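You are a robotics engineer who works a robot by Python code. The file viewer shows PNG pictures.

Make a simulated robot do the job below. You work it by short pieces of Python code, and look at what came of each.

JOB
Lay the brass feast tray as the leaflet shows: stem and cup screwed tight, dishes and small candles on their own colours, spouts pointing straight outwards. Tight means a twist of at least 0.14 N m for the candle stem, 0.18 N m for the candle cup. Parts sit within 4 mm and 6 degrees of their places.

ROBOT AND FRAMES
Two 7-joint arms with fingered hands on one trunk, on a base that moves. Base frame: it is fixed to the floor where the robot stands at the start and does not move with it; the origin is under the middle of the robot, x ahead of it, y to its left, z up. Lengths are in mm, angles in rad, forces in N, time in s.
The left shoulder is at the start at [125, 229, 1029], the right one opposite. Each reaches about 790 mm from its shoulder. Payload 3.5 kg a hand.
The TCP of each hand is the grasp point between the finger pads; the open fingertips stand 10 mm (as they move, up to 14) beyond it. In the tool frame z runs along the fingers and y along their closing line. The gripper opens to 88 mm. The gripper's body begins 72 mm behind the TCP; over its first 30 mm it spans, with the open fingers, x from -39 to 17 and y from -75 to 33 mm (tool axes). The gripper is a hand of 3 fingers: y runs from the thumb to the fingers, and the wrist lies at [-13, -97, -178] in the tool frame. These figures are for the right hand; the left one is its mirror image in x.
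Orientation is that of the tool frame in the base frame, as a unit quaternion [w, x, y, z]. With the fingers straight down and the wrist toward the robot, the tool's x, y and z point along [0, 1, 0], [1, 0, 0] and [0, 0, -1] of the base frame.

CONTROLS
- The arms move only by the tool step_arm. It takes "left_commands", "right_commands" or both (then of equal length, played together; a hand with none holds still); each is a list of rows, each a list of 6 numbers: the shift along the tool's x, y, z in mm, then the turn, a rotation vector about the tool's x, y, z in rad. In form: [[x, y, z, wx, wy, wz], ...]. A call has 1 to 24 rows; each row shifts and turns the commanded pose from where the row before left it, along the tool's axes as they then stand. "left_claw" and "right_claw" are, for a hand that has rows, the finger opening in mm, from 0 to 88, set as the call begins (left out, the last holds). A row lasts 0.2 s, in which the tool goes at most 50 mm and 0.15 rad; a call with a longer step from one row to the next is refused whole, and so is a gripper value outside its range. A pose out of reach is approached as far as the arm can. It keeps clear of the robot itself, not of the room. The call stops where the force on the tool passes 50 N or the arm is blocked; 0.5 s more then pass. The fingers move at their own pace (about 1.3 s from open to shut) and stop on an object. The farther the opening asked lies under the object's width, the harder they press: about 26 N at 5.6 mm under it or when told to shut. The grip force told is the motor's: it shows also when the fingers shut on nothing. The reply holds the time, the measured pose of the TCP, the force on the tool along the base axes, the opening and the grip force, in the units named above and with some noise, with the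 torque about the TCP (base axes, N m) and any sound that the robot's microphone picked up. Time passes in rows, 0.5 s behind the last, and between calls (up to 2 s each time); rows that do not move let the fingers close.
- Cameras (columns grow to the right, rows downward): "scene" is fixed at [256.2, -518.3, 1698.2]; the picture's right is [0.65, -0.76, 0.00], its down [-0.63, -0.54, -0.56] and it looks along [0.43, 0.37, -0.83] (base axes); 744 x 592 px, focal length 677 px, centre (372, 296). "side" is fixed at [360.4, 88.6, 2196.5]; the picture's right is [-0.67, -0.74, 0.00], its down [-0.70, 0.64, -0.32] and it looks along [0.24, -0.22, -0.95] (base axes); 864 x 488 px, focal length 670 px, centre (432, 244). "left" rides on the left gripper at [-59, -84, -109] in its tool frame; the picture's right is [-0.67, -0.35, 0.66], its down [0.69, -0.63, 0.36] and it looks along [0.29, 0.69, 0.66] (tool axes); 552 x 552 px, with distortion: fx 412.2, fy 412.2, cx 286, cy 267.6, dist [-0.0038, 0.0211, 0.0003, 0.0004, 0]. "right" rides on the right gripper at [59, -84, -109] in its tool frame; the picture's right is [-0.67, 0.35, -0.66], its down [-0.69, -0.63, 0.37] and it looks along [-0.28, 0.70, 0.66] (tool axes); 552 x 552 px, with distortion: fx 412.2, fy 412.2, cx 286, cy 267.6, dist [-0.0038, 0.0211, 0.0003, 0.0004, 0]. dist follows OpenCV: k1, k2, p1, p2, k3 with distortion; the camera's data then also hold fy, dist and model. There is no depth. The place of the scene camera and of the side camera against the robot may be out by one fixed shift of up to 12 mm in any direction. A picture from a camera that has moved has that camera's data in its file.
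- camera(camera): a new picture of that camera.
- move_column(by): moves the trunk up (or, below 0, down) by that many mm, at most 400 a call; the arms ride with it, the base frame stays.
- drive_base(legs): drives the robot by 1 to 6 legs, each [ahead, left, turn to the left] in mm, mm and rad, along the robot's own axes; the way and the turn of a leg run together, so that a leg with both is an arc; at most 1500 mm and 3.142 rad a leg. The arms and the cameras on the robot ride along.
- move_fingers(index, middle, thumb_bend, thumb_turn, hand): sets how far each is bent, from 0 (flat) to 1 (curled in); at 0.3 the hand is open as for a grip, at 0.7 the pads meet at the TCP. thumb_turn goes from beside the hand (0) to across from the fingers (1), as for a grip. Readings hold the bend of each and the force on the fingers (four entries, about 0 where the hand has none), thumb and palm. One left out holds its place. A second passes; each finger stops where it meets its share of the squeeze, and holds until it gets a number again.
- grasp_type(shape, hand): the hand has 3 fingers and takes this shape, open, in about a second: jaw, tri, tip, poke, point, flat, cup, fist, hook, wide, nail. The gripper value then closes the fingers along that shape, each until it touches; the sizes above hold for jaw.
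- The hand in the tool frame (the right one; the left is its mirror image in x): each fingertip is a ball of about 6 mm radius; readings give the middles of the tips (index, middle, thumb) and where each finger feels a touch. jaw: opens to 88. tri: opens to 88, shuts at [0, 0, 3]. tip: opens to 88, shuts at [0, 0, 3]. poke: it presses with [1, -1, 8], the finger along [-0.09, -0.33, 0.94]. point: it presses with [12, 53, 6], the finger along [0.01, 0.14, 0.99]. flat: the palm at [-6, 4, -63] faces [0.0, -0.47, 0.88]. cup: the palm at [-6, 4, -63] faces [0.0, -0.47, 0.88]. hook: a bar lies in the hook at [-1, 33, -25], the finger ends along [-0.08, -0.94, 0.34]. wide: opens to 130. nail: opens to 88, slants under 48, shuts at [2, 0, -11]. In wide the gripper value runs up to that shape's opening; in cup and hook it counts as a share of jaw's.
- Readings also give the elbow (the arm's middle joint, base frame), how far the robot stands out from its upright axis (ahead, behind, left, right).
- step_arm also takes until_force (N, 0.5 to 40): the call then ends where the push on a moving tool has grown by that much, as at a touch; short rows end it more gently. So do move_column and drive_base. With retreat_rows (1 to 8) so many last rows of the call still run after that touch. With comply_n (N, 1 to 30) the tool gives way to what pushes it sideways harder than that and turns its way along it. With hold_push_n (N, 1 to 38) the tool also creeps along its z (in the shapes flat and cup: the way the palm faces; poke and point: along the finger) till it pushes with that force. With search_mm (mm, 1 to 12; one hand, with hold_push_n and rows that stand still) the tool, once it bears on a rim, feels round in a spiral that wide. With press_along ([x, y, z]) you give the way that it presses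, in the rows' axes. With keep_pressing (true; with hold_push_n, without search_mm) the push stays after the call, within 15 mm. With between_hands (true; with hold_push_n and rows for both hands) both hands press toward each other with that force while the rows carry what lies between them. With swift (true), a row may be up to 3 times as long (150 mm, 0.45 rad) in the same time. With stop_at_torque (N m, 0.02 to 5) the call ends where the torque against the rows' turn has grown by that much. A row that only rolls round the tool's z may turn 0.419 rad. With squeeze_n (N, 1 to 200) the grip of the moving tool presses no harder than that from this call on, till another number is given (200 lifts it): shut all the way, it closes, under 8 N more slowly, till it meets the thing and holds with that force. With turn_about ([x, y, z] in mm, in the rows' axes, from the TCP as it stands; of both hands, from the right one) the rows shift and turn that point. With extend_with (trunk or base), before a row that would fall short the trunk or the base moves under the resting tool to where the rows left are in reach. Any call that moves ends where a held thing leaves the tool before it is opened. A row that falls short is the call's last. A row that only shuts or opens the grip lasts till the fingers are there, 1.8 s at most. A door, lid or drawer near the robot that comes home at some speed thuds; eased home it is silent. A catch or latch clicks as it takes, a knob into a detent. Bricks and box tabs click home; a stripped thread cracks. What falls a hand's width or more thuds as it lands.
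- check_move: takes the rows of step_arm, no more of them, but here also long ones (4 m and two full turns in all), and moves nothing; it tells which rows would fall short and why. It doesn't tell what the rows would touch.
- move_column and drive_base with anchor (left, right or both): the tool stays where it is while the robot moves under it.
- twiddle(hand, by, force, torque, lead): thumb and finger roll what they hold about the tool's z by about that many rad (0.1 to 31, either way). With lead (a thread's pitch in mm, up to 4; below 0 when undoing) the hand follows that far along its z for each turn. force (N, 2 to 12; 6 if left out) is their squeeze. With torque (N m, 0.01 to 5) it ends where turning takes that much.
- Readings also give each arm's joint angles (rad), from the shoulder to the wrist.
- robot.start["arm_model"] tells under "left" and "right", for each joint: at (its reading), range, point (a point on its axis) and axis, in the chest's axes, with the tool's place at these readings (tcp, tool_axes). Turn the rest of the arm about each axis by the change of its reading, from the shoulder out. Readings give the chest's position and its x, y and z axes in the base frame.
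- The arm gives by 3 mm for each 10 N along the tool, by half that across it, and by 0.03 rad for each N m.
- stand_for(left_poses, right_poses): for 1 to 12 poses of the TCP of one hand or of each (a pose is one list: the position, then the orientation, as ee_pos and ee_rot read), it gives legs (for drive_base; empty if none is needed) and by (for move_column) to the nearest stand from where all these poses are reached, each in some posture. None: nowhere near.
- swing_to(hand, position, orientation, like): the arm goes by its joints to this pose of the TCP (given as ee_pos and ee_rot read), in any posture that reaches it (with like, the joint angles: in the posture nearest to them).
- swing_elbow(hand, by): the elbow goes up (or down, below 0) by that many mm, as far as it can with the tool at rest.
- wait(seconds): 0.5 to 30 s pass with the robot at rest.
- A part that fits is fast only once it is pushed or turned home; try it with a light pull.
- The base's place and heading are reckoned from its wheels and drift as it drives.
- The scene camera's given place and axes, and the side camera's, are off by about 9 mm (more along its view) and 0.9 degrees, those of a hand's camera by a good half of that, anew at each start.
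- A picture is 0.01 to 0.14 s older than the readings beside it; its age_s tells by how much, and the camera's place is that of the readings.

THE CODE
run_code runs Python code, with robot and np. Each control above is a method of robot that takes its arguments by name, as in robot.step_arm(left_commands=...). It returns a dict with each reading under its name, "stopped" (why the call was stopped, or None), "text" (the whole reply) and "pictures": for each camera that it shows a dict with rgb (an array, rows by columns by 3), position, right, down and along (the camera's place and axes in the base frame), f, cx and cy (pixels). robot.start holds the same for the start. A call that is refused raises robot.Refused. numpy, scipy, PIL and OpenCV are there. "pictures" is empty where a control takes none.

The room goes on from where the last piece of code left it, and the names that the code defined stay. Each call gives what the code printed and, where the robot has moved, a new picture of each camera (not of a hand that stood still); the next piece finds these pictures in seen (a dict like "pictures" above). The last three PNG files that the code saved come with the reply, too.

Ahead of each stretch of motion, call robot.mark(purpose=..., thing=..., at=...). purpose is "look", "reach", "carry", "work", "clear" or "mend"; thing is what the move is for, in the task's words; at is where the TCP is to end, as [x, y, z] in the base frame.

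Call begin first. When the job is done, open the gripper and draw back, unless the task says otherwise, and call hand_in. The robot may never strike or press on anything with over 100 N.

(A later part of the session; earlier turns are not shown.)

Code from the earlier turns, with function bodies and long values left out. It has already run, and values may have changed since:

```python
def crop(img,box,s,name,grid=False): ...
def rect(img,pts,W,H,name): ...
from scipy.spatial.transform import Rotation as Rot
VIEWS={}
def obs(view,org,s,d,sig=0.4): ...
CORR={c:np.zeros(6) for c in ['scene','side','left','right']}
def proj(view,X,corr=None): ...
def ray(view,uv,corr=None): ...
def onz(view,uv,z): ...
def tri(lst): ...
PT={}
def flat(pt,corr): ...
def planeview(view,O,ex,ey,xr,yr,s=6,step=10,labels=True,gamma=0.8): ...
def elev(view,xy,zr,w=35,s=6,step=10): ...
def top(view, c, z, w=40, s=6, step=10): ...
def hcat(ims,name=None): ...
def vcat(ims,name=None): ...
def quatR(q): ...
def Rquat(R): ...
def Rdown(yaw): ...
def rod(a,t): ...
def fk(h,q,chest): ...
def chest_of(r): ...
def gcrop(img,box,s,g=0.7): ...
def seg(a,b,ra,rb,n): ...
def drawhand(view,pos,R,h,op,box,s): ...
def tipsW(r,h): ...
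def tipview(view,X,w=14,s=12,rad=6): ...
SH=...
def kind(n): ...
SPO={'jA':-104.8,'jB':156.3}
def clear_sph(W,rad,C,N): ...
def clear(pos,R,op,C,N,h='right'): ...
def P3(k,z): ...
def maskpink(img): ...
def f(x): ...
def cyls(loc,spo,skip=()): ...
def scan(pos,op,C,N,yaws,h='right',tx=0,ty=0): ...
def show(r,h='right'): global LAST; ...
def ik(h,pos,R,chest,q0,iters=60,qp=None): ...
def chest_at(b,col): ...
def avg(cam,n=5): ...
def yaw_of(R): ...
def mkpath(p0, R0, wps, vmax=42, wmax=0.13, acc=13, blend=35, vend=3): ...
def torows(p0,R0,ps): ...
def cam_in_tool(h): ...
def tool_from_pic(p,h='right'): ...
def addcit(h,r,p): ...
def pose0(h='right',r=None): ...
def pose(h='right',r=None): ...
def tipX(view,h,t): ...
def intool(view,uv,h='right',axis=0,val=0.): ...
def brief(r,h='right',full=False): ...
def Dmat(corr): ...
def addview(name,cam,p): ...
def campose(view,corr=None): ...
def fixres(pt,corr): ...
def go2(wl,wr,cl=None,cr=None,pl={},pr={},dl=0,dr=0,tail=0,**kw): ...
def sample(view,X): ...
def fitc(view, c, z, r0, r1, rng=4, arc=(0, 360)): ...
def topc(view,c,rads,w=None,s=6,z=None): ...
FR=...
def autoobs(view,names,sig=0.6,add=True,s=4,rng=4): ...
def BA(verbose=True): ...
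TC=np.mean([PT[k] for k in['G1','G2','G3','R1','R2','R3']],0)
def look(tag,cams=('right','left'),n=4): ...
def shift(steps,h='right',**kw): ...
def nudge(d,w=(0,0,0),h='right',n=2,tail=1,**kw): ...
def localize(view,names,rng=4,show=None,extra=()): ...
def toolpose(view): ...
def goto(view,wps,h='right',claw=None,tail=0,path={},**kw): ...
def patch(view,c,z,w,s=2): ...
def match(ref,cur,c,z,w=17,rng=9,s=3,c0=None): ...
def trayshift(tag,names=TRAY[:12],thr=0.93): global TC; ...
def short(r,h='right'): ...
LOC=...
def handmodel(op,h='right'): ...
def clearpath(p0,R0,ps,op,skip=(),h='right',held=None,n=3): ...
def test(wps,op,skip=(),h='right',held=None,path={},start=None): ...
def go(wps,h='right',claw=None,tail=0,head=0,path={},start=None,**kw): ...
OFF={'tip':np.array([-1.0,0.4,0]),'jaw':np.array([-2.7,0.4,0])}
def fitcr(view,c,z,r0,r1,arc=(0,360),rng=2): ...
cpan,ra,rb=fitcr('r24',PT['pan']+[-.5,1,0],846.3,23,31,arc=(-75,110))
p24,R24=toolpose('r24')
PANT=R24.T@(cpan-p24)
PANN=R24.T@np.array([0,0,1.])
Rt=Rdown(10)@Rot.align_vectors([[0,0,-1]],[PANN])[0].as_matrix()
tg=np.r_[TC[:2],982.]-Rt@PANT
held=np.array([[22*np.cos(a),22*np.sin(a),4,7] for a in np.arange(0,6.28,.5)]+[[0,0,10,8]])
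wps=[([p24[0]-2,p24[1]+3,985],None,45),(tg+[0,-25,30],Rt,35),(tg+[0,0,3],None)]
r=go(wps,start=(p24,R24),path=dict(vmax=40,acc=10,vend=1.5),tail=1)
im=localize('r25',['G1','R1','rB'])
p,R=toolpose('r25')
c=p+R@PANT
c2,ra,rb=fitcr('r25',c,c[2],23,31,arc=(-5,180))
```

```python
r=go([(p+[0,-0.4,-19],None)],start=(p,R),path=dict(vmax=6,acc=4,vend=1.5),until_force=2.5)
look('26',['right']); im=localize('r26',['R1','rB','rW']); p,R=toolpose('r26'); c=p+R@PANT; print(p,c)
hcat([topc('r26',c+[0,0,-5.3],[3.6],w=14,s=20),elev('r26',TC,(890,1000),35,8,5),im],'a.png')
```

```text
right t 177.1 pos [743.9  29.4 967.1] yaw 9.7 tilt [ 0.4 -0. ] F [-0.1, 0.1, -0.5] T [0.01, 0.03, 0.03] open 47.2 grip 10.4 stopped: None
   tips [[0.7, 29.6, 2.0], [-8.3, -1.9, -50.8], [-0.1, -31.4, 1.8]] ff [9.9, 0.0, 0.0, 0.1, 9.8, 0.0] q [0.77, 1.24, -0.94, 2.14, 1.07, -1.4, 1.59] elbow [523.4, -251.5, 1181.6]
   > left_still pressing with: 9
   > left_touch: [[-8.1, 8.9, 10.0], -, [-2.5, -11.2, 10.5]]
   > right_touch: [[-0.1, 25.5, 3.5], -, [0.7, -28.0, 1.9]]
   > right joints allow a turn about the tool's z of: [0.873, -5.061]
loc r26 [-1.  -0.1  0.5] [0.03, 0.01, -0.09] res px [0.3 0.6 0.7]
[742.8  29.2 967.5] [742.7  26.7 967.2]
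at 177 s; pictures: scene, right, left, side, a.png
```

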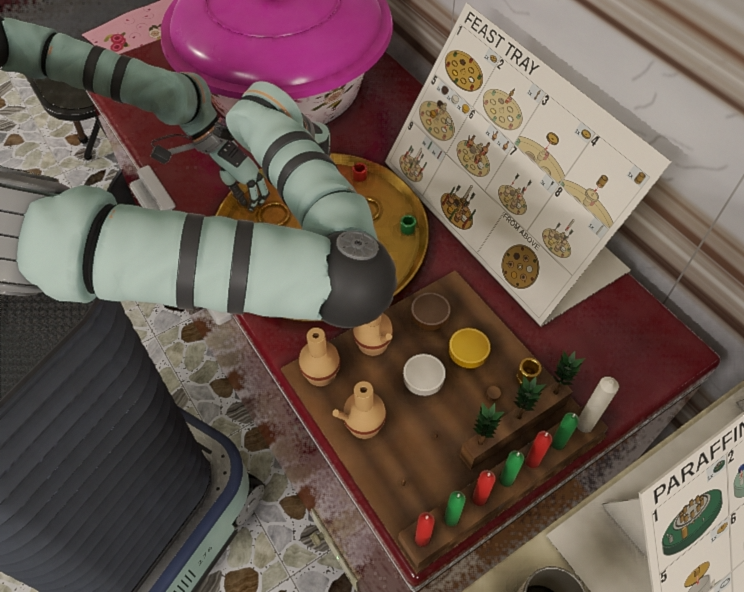

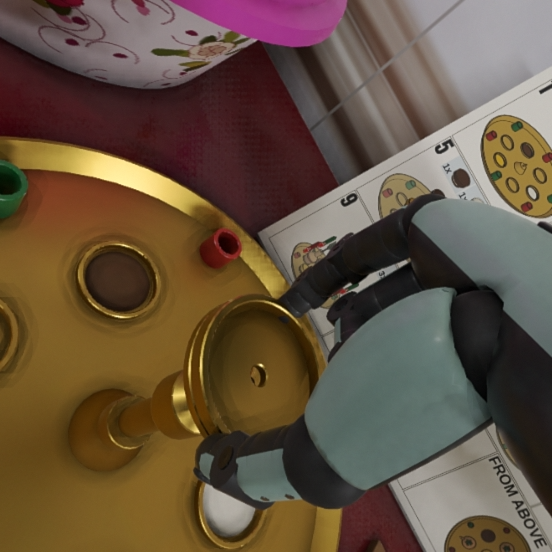

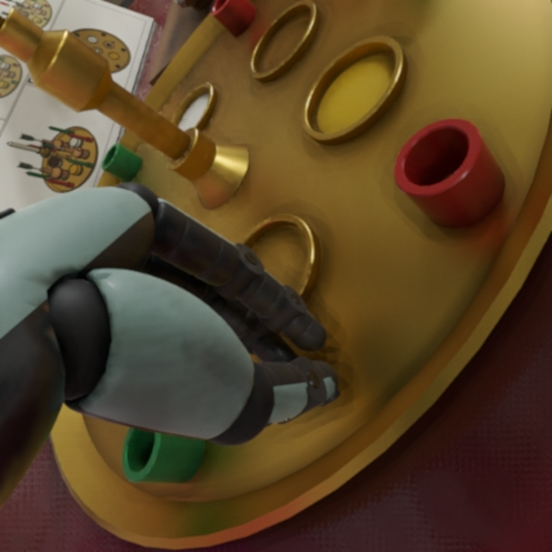

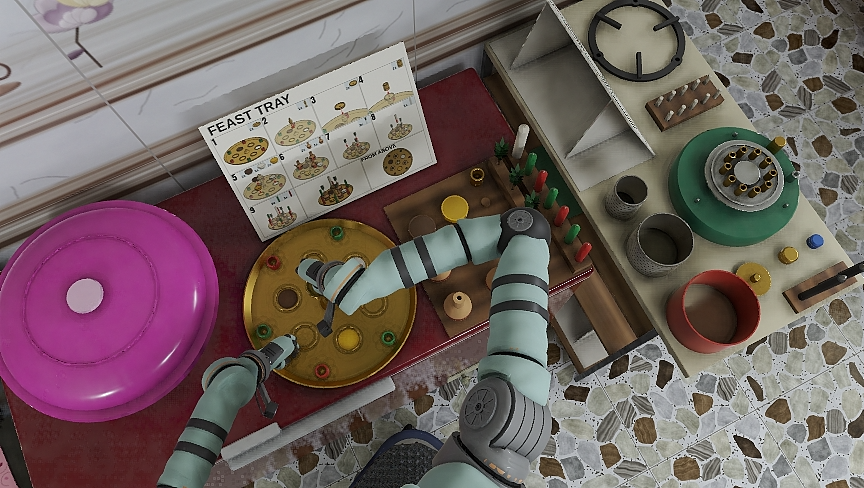

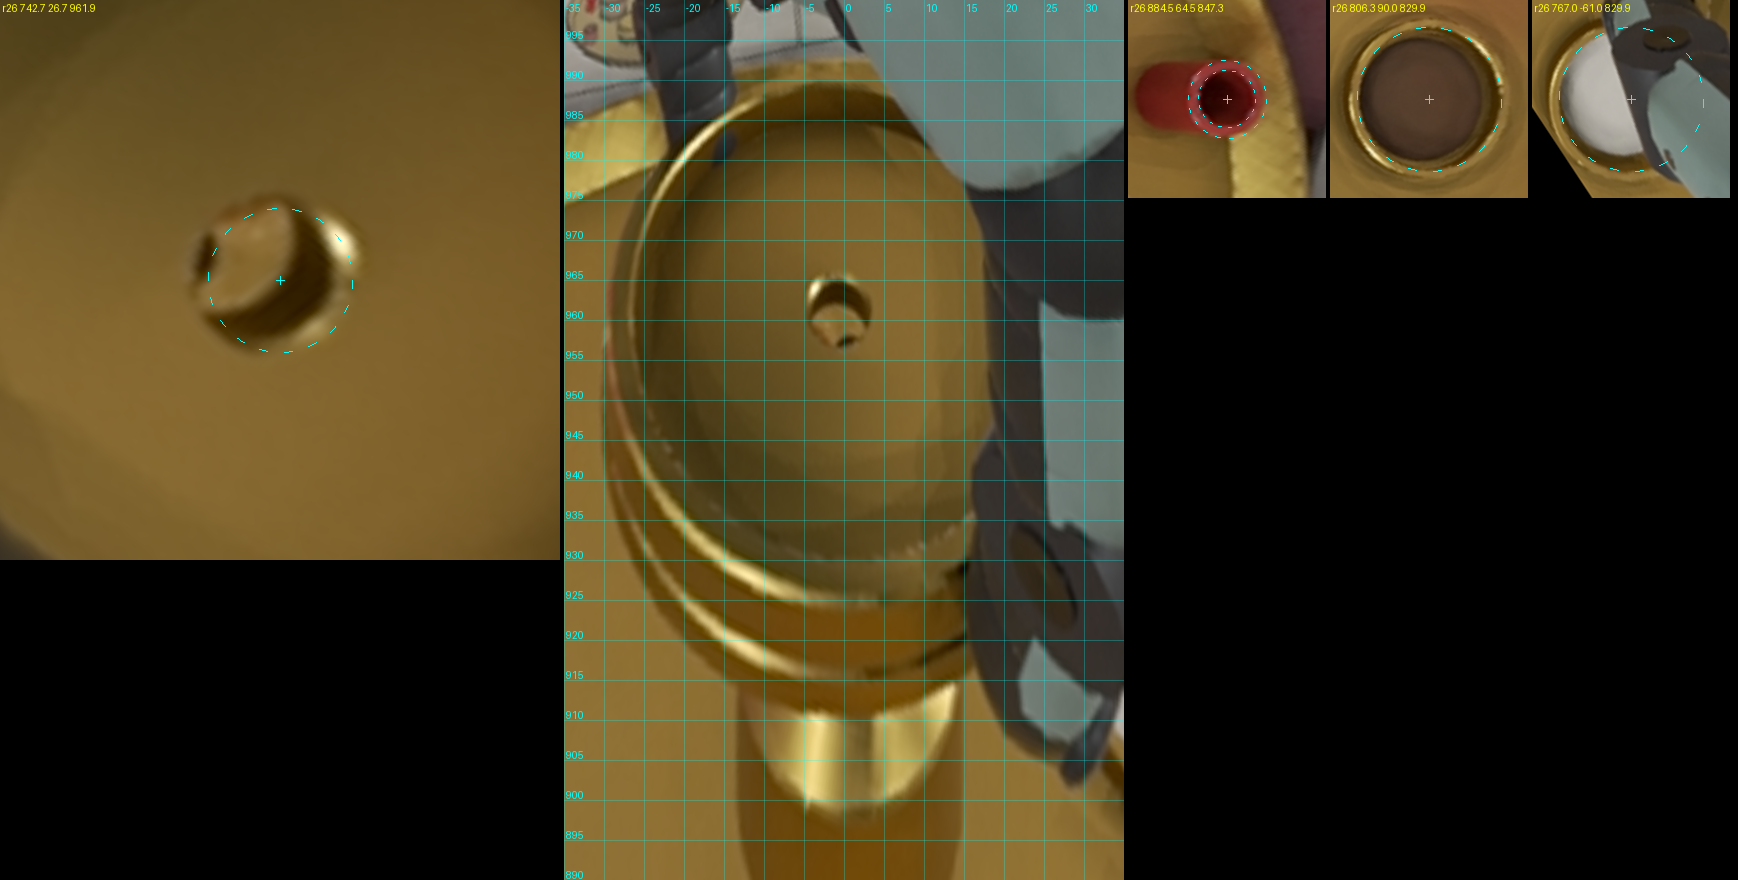

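```python
r=shift([[-0.4,-1.0,-0.5],[0,0,-1]]+[[0,0,-1.5]]*13,until_force=2.5)
look('27',['right','left']); im=localize('r27',['R1','rB']); p,R=toolpose('r27'); c=p+R@PANT; print(p,c)
hcat([topc('r27',c+[0,0,-5.3],[3.6],w=14,s=20),elev('r27',TC,(890,1000),35,8,5),elev('l27',TC,(890,960),35,6,5)],'a.png')
```

```text
right t 180.4 pos [745.2  28.7 950.5] yaw 9.7 tilt [ 0.3 -0. ] F [-0.7, -0.1, 1.1] T [0.0, -0.02, 0.01] open 47.6 grip 10.0 stopped: stopped in row 14 (right hand): the force on the tool changed by as much as was asked; the commanded pose now lies on the row's line, as far along as the tool got
   tips [[0.0, 29.2, 3.7], [-8.3, -1.9, -50.8], [0.0, -34.0, 2.1]] ff [8.5, 0.0, 0.1, 0.0, 9.4, 0.0] q [0.74, 1.22, -0.95, 2.12, 1.02, -1.37, 1.58] elbow [520.1, -251.9, 1171.9]
   > left_still pressing with: 9
   > left_touch: [[-7.9, 8.6, 10.3], -, [-3.6, -11.6, 9.6]]
   > right_touch: [[0.1, 24.9, 3.5], -, [0.6, -29.0, 2.0]]
   > right joints allow a turn about the tool's z of: [0.873, -5.061]
   > stopped in row 14 (right hand): the force on the tool changed by as much as was asked; the commanded pose now lies on the row's line, as far along as the tool got
loc r27 [ 0.1 -0.4 -0.2] [-0.01, 0.01, -0.01] res px [0.2 0.1]
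[745.2  28.3 950.3] [745.   25.7 950.1]
at 180 s; pictures: scene, right, side, a.png
```

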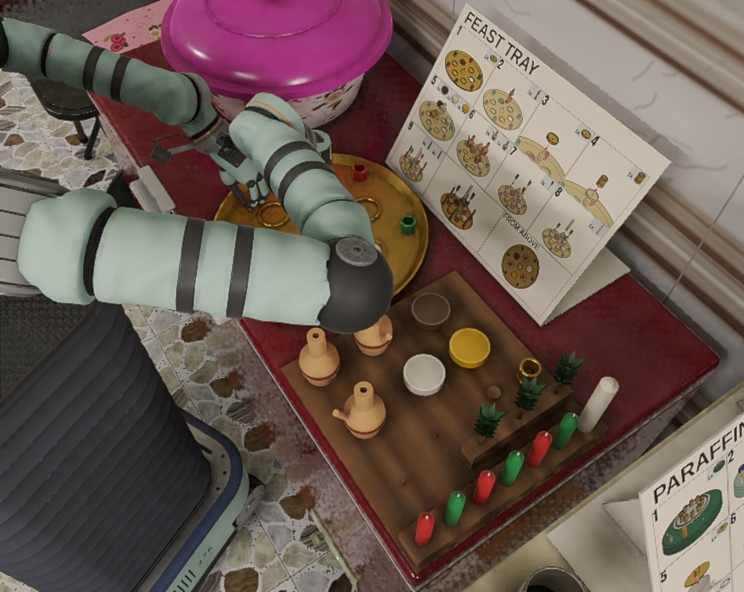

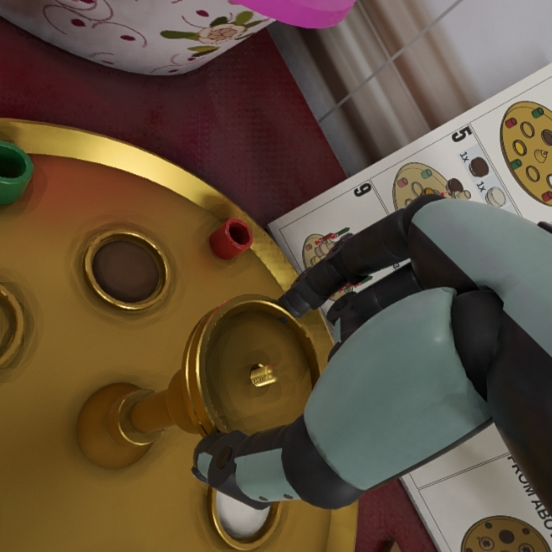

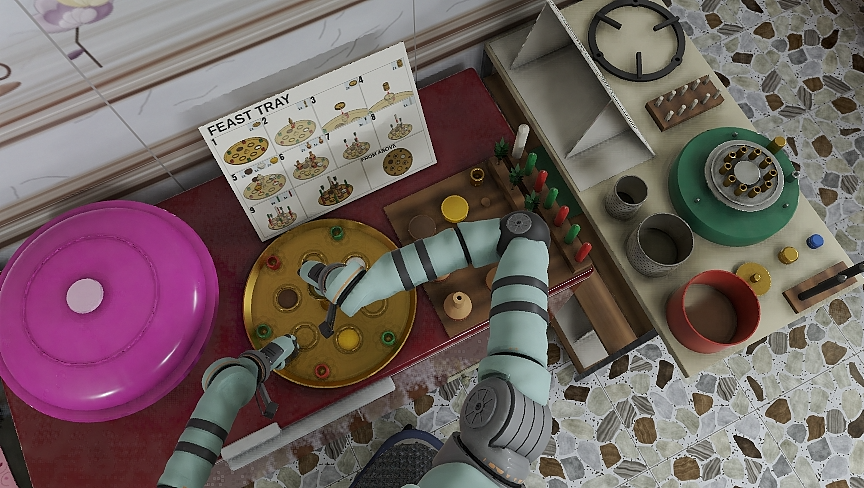

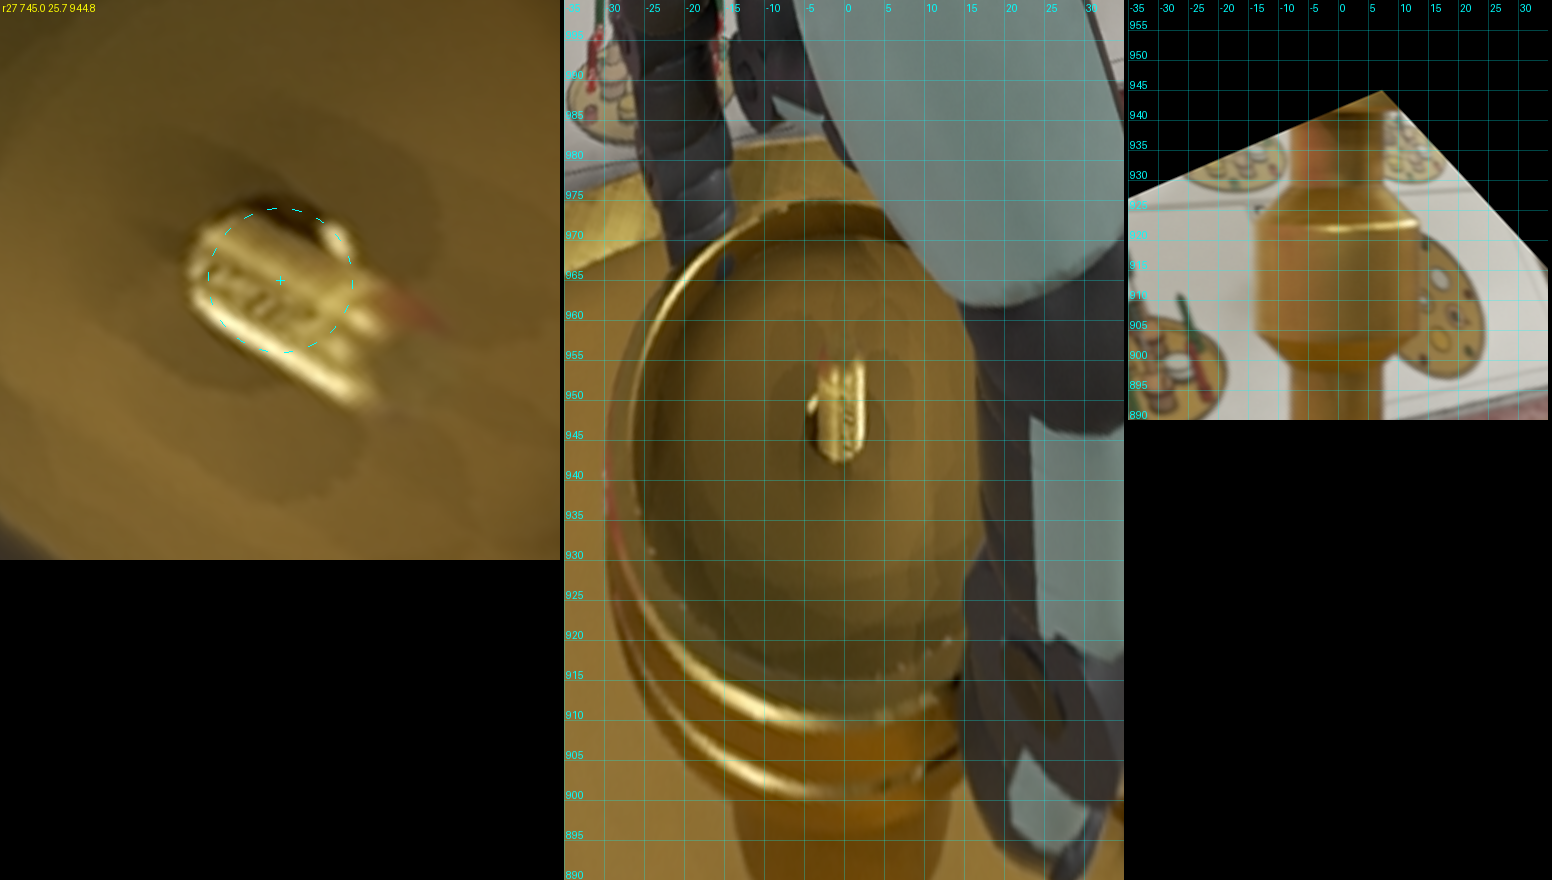

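```python
LOC['pan']=np.r_[TC[:2],942.]; SH['pan']=[(28,0,9)]
robot.mark(purpose="clear",thing="drip pan",at=[743,28,995])
Rg=Rdown(-36); tg=np.r_[PT['cup'][:2],0]-Rg@OFF['tip']
r=robot.step_arm(right_commands=[[0]*6],right_claw=68)
robot.mark(purpose="reach",thing="candle cup",at=[float(tg[0]),float(tg[1]),861.5])
wps=[([744,28,1005],None,35),(tg+[3,12,1010],Rg,60),(tg+[1,2,886],None)]
print(clearpath(p,R,mkpath(p,R,wps),68,skip=['pan','cup']))
r=go(wps,path=dict(vmax=42,acc=11,vend=1.5),tail=1)
look('28',['right','scene']); im=localize('r28',['cup']); print(toolpose('r28')[0],tg)
hcat([gcrop(VIEWS['r28']['rgb'],(100,150,552,552),2.2,0.8),im],'a.png')
```

```text
(np.float64(5.3), 's3', 'sph36', 'row', 16)
right t 186.3 pos [ 740.7 -387.2  888.8] yaw -35.9 tilt [-0.3 -0.3] F [0.5, 0.3, -0.3] T [0.0, 0.0, -0.01] open 68.6 grip 0.1 stopped: None
   tips [[-0.2, 39.9, 4.4], [-8.4, -2.9, -39.2], [0.4, -40.6, 2.1]] ff [0.1, 0.0, 0.0, 0.0, 0.0, 0.0] q [0.37, 1.63, -1.0, 1.43, 1.09, -0.59, 1.47] elbow [425.9, -313.8, 1245.6]
   > left_still pressing with: 9
   > left_touch: [[-8.0, 6.4, 9.9], -, [-3.1, -11.6, 9.6]]
   > right joints allow a turn about the tool's z of: [1.92, -0.175]
loc r28 [-2.5 -1.8  0.4] [-0.04, 0.03, -0.03] res px [0.2]
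[ 738.1 -389.1  889.2] [ 739.9 -386.6    0. ]
at 186 s; pictures: scene, right, side, a.png
```

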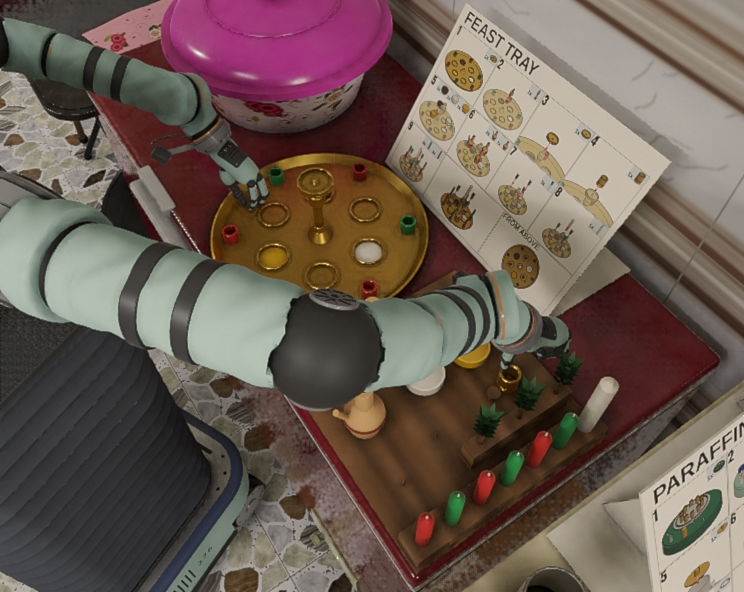

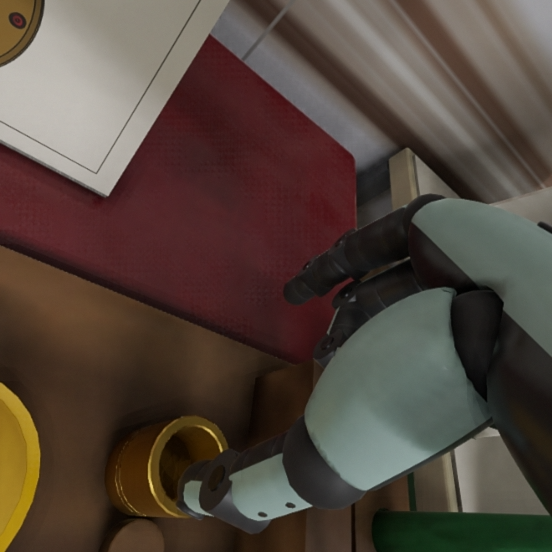

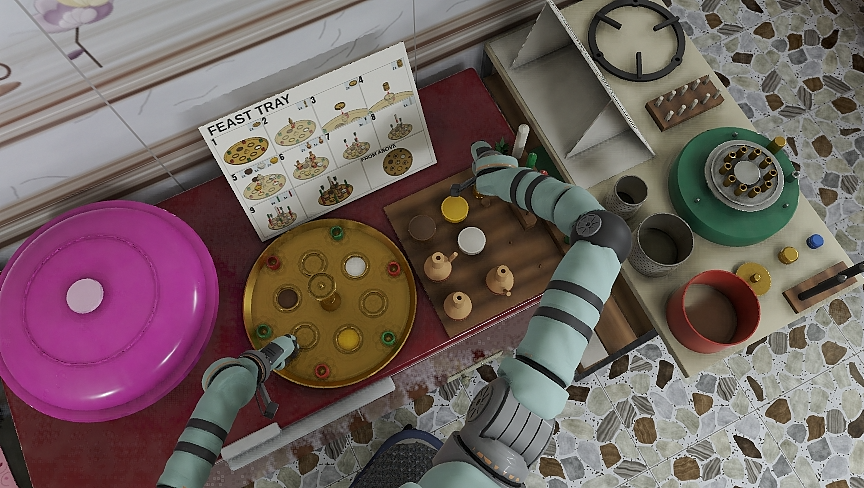

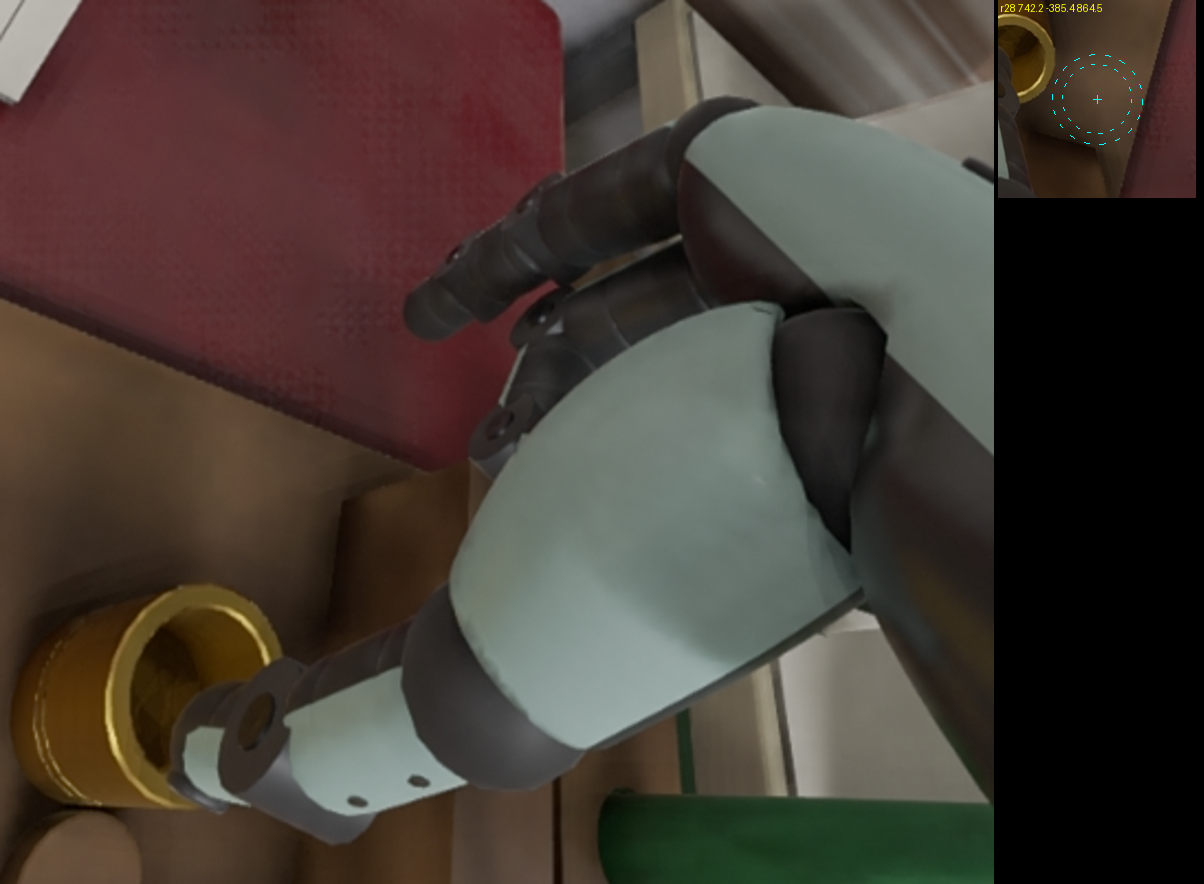

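```python
CORR['v_r28']=np.zeros(6); look('28',['side'])
print(r['text'])
hcat([gcrop(VIEWS['sc25']['rgb'],(440,320,630,470),4.5),gcrop(VIEWS['sc28']['rgb'],(440,320,630,470),4.5)],'a.png')
hcat([top('r28',[715,-372],864.5,35,7,10),elev('r28',[713,-372],(790,900),30,6,10),top('sc28',[715,-372],864.5,35,7,10)],'b.png')
ps=mkpath(*toolpose('r27'),wps,vmax=42,acc=11,vend=1.5); print(np.array([np.r_[q[0],yaw_of(q[1])] for q in ps]))
```

```text
time_s: 186.3
left_ee_pos: [704.3, 160.8, 835.0]
left_ee_rot: [0.0, 0.991, 0.134, 0.0]
left_ft_force: [-1.7, -0.7, 8.9]
left_still pressing with: 9
left_wrist_torque: [-0.03, 0.1, 0.03]
left_opening: 4.8
left_gripper_force: 0.1
left_shape: jaw
left_bend: [0.7, 0.69, 0.67, 1.0]
left_finger forces: [3.3, 0.1, 0.1, 0.0, 5.0, 0.0]
left_fingertips: [[-4.8, 7.1, 3.4], [9.1, 7.4, 3.1], [0.7, -8.3, 2.0]]
left_touch: [[-8.0, 6.4, 9.9], -, [-3.1, -11.6, 9.6]]
left_joint angles: [1.166, 0.216, -1.412, 1.127, 1.689, -0.768, -0.283]
left_elbow: [521.1, 473.6, 1112.2]
right_ee_pos: [740.5, -386.6, 888.0]
right_ee_rot: [0.001, 0.891, 0.455, -0.005]
right_ft_force: [0.5, 0.3, -0.3]
right_wrist_torque: [0.0, 0.0, -0.01]
right_opening: 68.6
right_gripper_force: 0.1
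right_shape: tip
right_bend: [0.39, 0.93, 0.39, 1.0]
right_finger forces: [0.1, 0.0, 0.0, 0.0, 0.0, 0.0]
right_fingertips: [[-0.2, 39.9, 4.4], [-8.4, -2.9, -39.2], [0.4, -40.6, 2.1]]
right_joint angles: [0.368, 1.632, -1.0, 1.426, 1.086, -0.593, 1.471]
right_elbow: [425.9, -313.8, 1245.6]
right joints allow a turn about the tool's z of: [1.92, -0.175]
trunk travel left (down, up): [-318.0, 137.0]
robot x, y, heading: [250.3, 202.0, 0.177]
stands out: [497.0, 256.0, 304.0, 704.0]
chest position: [240.5, 198.3, 1239.7]
chest axes: [[0.983, 0.1754, -0.0544], [-0.1755, 0.9845, 0.002], [0.0539, 0.0076, 0.9985]]
[[ 745.1   28.3  956.7    9.7]
 [ 744.7   28.   973.7    9.7]
 [ 744.1   17.1  998.2    8.4]
 [ 743.9  -19.7 1005.6    4.3]
 [ 743.8  -60.3 1006.1   -0.3]
 [ 743.6 -101.  1006.6   -5. ]
 [ 743.5 -141.7 1007.1   -9.6]
 [ 743.4 -182.3 1007.6  -14.2]
 [ 743.3 -223.  1008.1  -18.8]
 [ 743.2 -263.6 1008.6  -23.4]
 [ 743.1 -304.3 1009.1  -28. ]
 [ 742.9 -344.4 1004.6  -32.5]
 [ 742.4 -373.   977.4  -35.5]
 [ 741.8 -380.   942.7  -36. ]
 [ 741.4 -382.2  915.8  -36. ]
 [ 741.1 -383.6  897.4  -36. ]
 [ 740.9 -384.4  887.4  -36. ]
 [ 740.9 -384.6  886.   -36. ]]
at 186 s; pictures: a.png, b.png
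```

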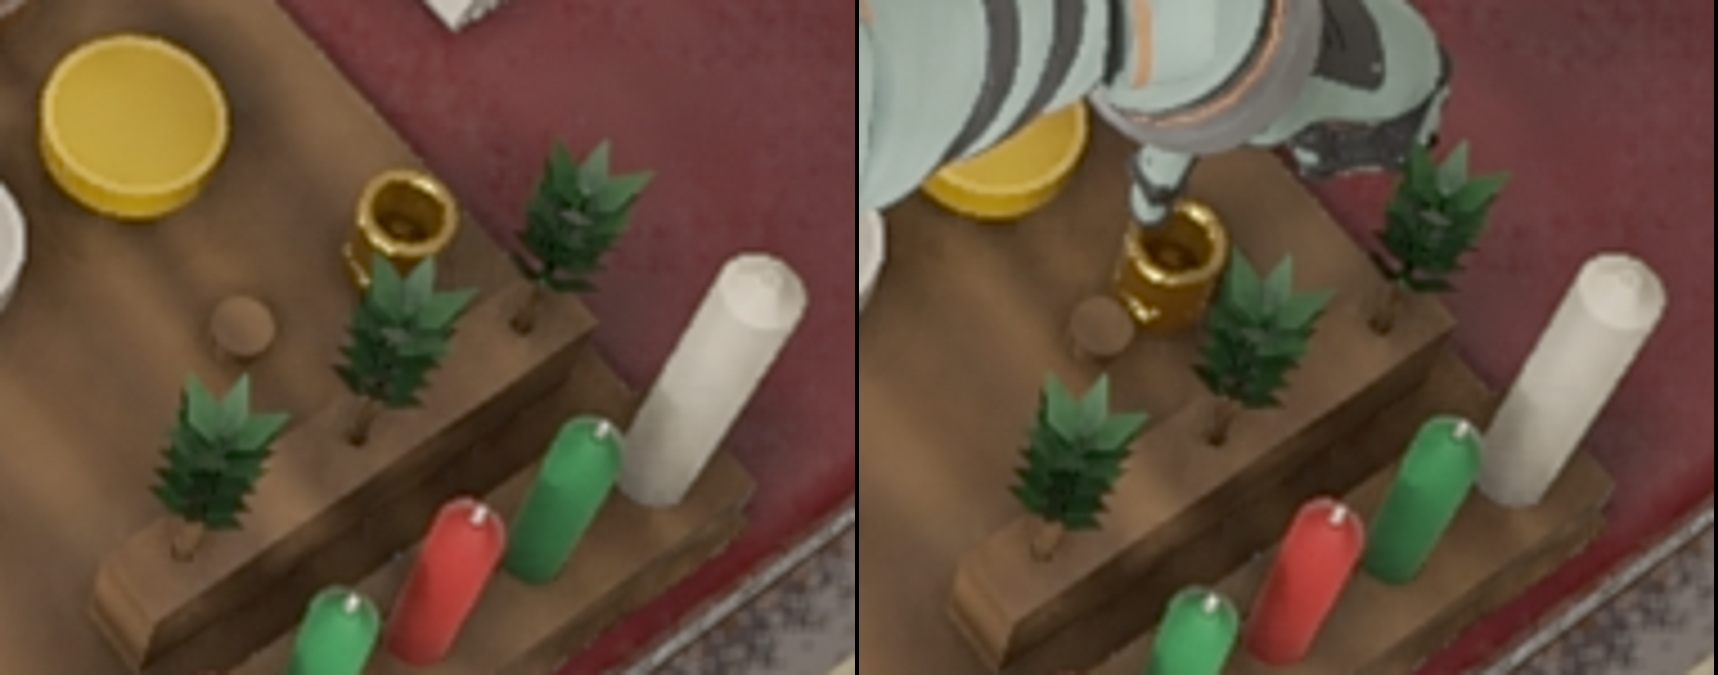

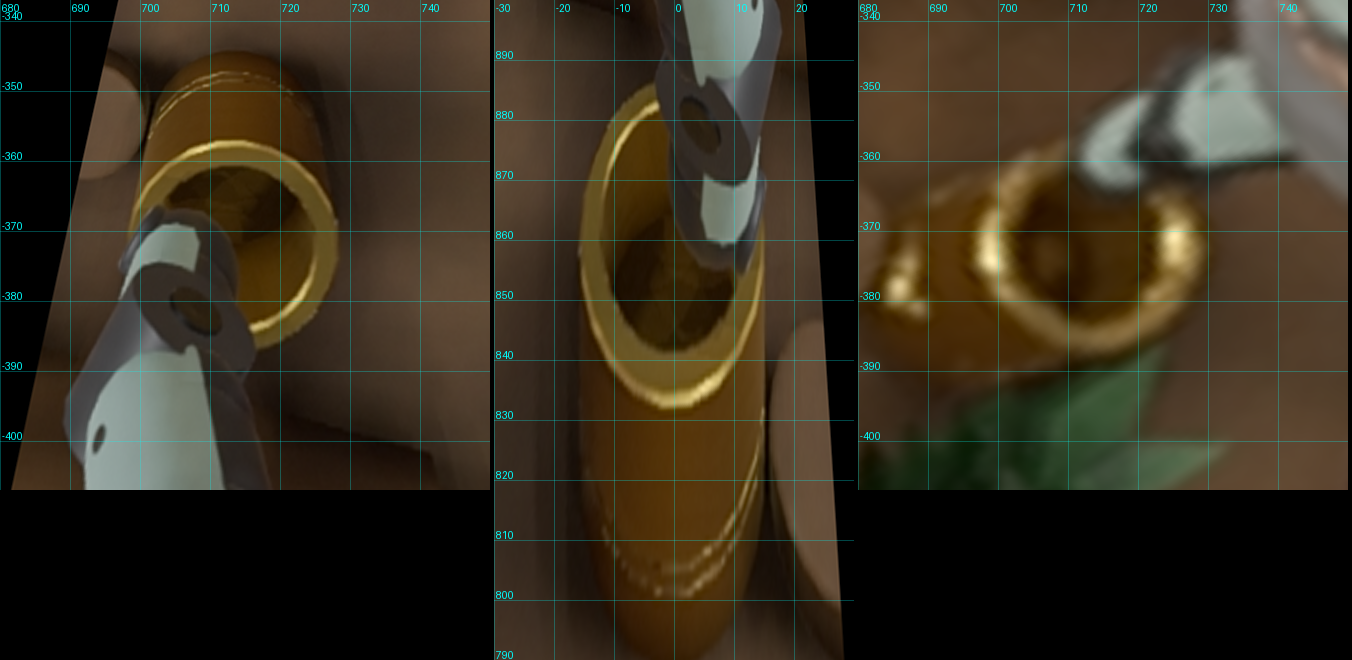

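```python
c=fitc('r28',[713,-372],864.5,9,17,3,arc=(-80,160)); print(c)
PT['cup']=c; LOC['cup']=np.r_[c[:2],830.]
C,N=cyls(LOC,SPO,['cup']); scan(LOC['cup']+[0,0,31],44,C,N,range(-60,-15,6))
Rg=Rdown(-38); tg=np.r_[c[:2],0]-Rg@OFF['tip']
robot.mark(purpose="reach",thing="candle cup",at=[float(tg[0]),float(tg[1]),861])
r=go([(tg+[0,0,886],Rg,10),(tg+[0,0,861],None)],claw=48,path=dict(vmax=12,acc=6,vend=1.5),tail=1)
look('29',['right']); im=localize('r29',['cup']); print(toolpose('r29')[0],tg)
hcat([gcrop(VIEWS['r29']['rgb'],(100,200,450,552),2.5,0.8),im],'a.png')
```

```text
[ 713.2 -372.2  864.5]
-60:8(s3,4) -54:11(s3,12) -48:11(s3,37) -42:11(s3,37) -36:11(s3,37) -30:11(s3,37) -24:7(s2,56) -18:2(s2,56)
right t 188.4 pos [ 713.4 -368.7  858.9] yaw -37.7 tilt [0.1 0.1] F [-0.1, -0.2, 0.5] T [-0.04, -0.02, 0.0] open 48.4 grip 0.1 stopped: None
   tips [[0.0, 30.7, 2.8], [-7.9, -3.2, -40.0], [-0.1, -30.8, 2.0]] ff [0.1, 0.1, 0.0, 0.1, 0.0, 0.0] q [0.26, 1.61, -0.96, 1.52, 0.85, -0.62, 1.76] elbow [415.6, -318.9, 1234.7]
   > left_still pressing with: 9
   > left_touch: [[-9.3, 8.9, 9.4], -, [-2.8, -11.8, 9.4]]
   > right joints allow a turn about the tool's z of: [1.571, -0.349]
loc r29 [-0.2 -0.1  0. ] [-0.0, 0.0, -0.0] res px [0.]
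[ 713.2 -368.8  858.9] [ 713.5 -371.2    0. ]
at 188 s; pictures: scene, right, side, a.png
```

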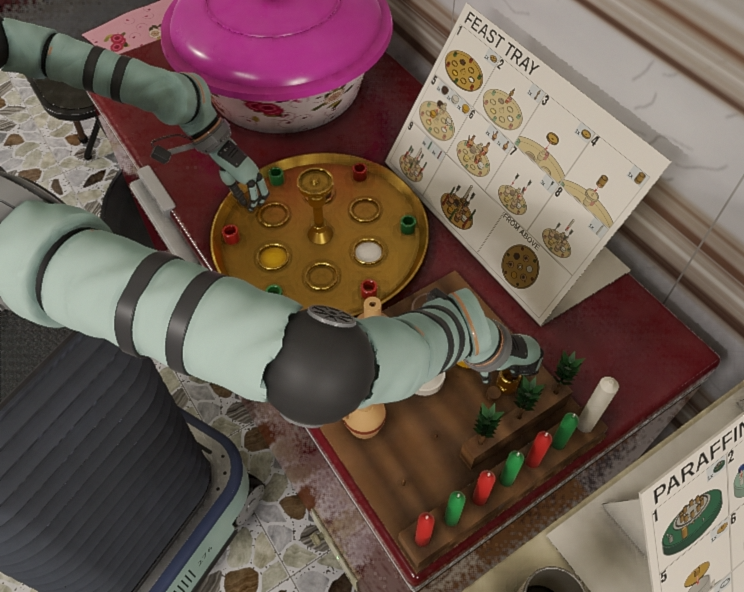

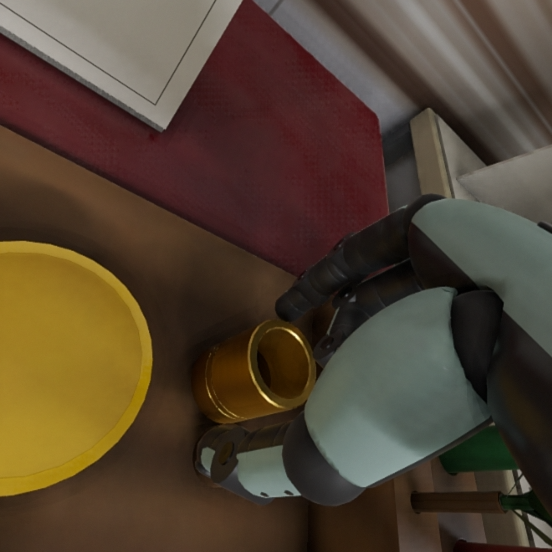

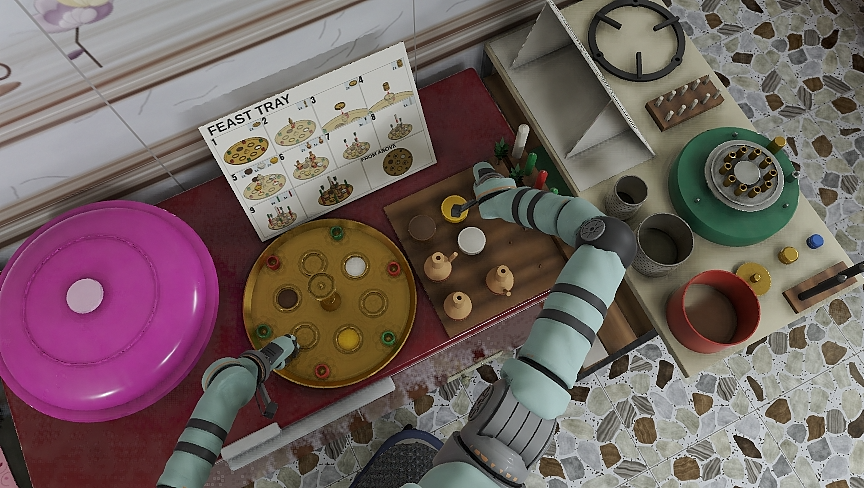

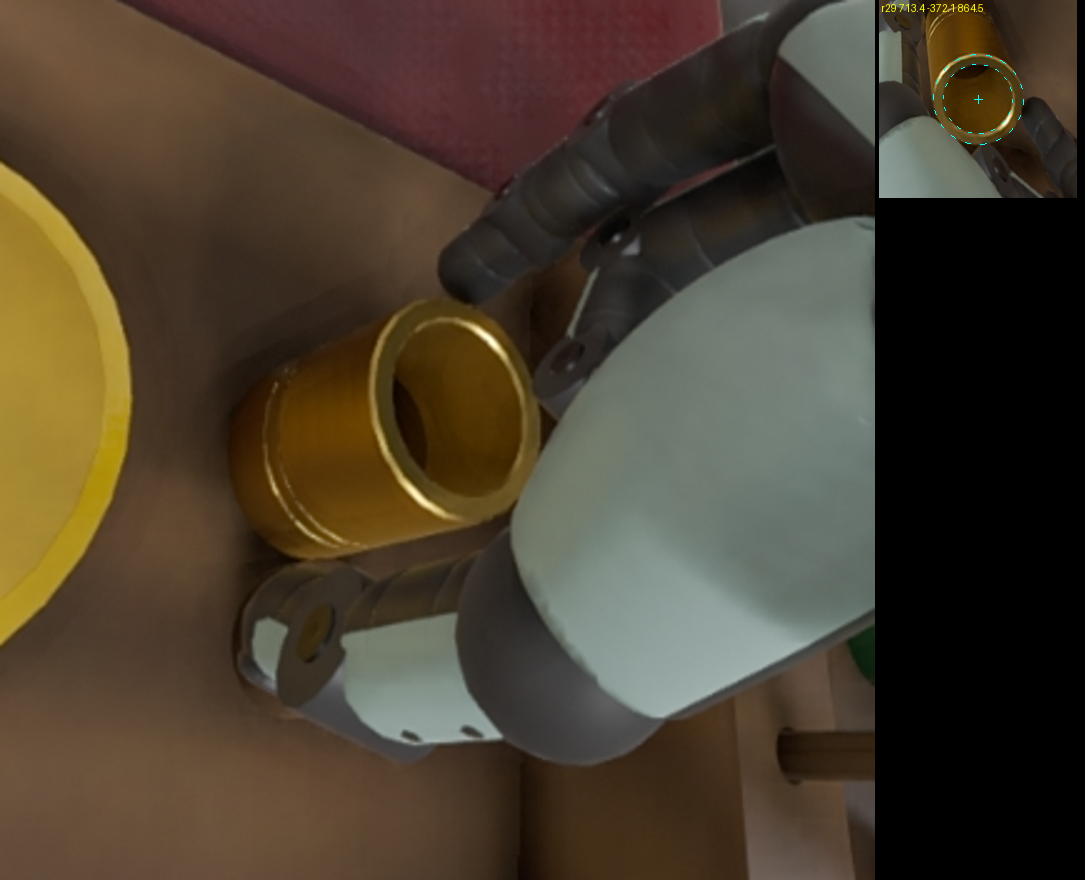

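```python
r=robot.step_arm(right_commands=[[-0.7,1.3,0,0,0,0]]+[[0]*6]*5,right_claw=0,squeeze_n=10); brief(r)
look('30',['right']); p30,R30=toolpose('r30')
localize('r30',['dY']); p30,R30=toolpose('r30')
ccup,ra,rb=fitcr('r30',PT['cup'],864.5,10,17,arc=(-40,150)); CUPT=R30.T@(ccup-p30); CUPN=R30.T@np.array([0,0,1.]); print(p30,ccup,ra,rb,CUPT)
hcat([topc('r30',ccup,[11.5,15],s=10),elev('r30',ccup,(800,900),25,7,5),elev('r29',PT['cup'],(800,900),25,7,5)],'a.png')
```

```text
right t 190.1 pos [ 714.8 -371.7  860. ] yaw -37.7 tilt [0.  0.1] F [-0.2, 0.5, -0.2] T [0.01, 0.01, -0.01] open 23.2 grip 10.6 stopped: None
   tips [[0.5, 15.8, 3.2], [-7.0, -3.5, -43.5], [-0.4, -20.0, 3.3]] ff [9.0, 0.1, 0.1, 0.1, 9.0, 0.1] q [0.26, 1.61, -0.96, 1.51, 0.86, -0.61, 1.74] elbow [415.6, -318.9, 1234.7]
   > left_mean force: [0.07, -0.27, 9.29]
   > left_still pressing with: 9
   > left_touch: [[-8.7, 7.4, 10.0], [6.0, 6.0, 9.8], [-3.1, -11.0, 10.1]]
   > right_mean force: [0.05, -0.18, -0.07]
   > right_touch: [[0.5, 12.9, 3.1], -, [0.7, -16.1, 2.2]]
   > right joints allow a turn about the tool's z of: [1.571, -0.349]
loc r30 [-1.1 -0.4 -0.1] [-0.01, 0.02, -0.0] res px [0.1]
[ 713.6 -372.1  859.9] [ 712.6 -373.2  864.5] 11.449999999999996 15.249999999999982 [-1.5 -0.1 -4.6]
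at 190 s; pictures: scene, right, left, side, a.png
```

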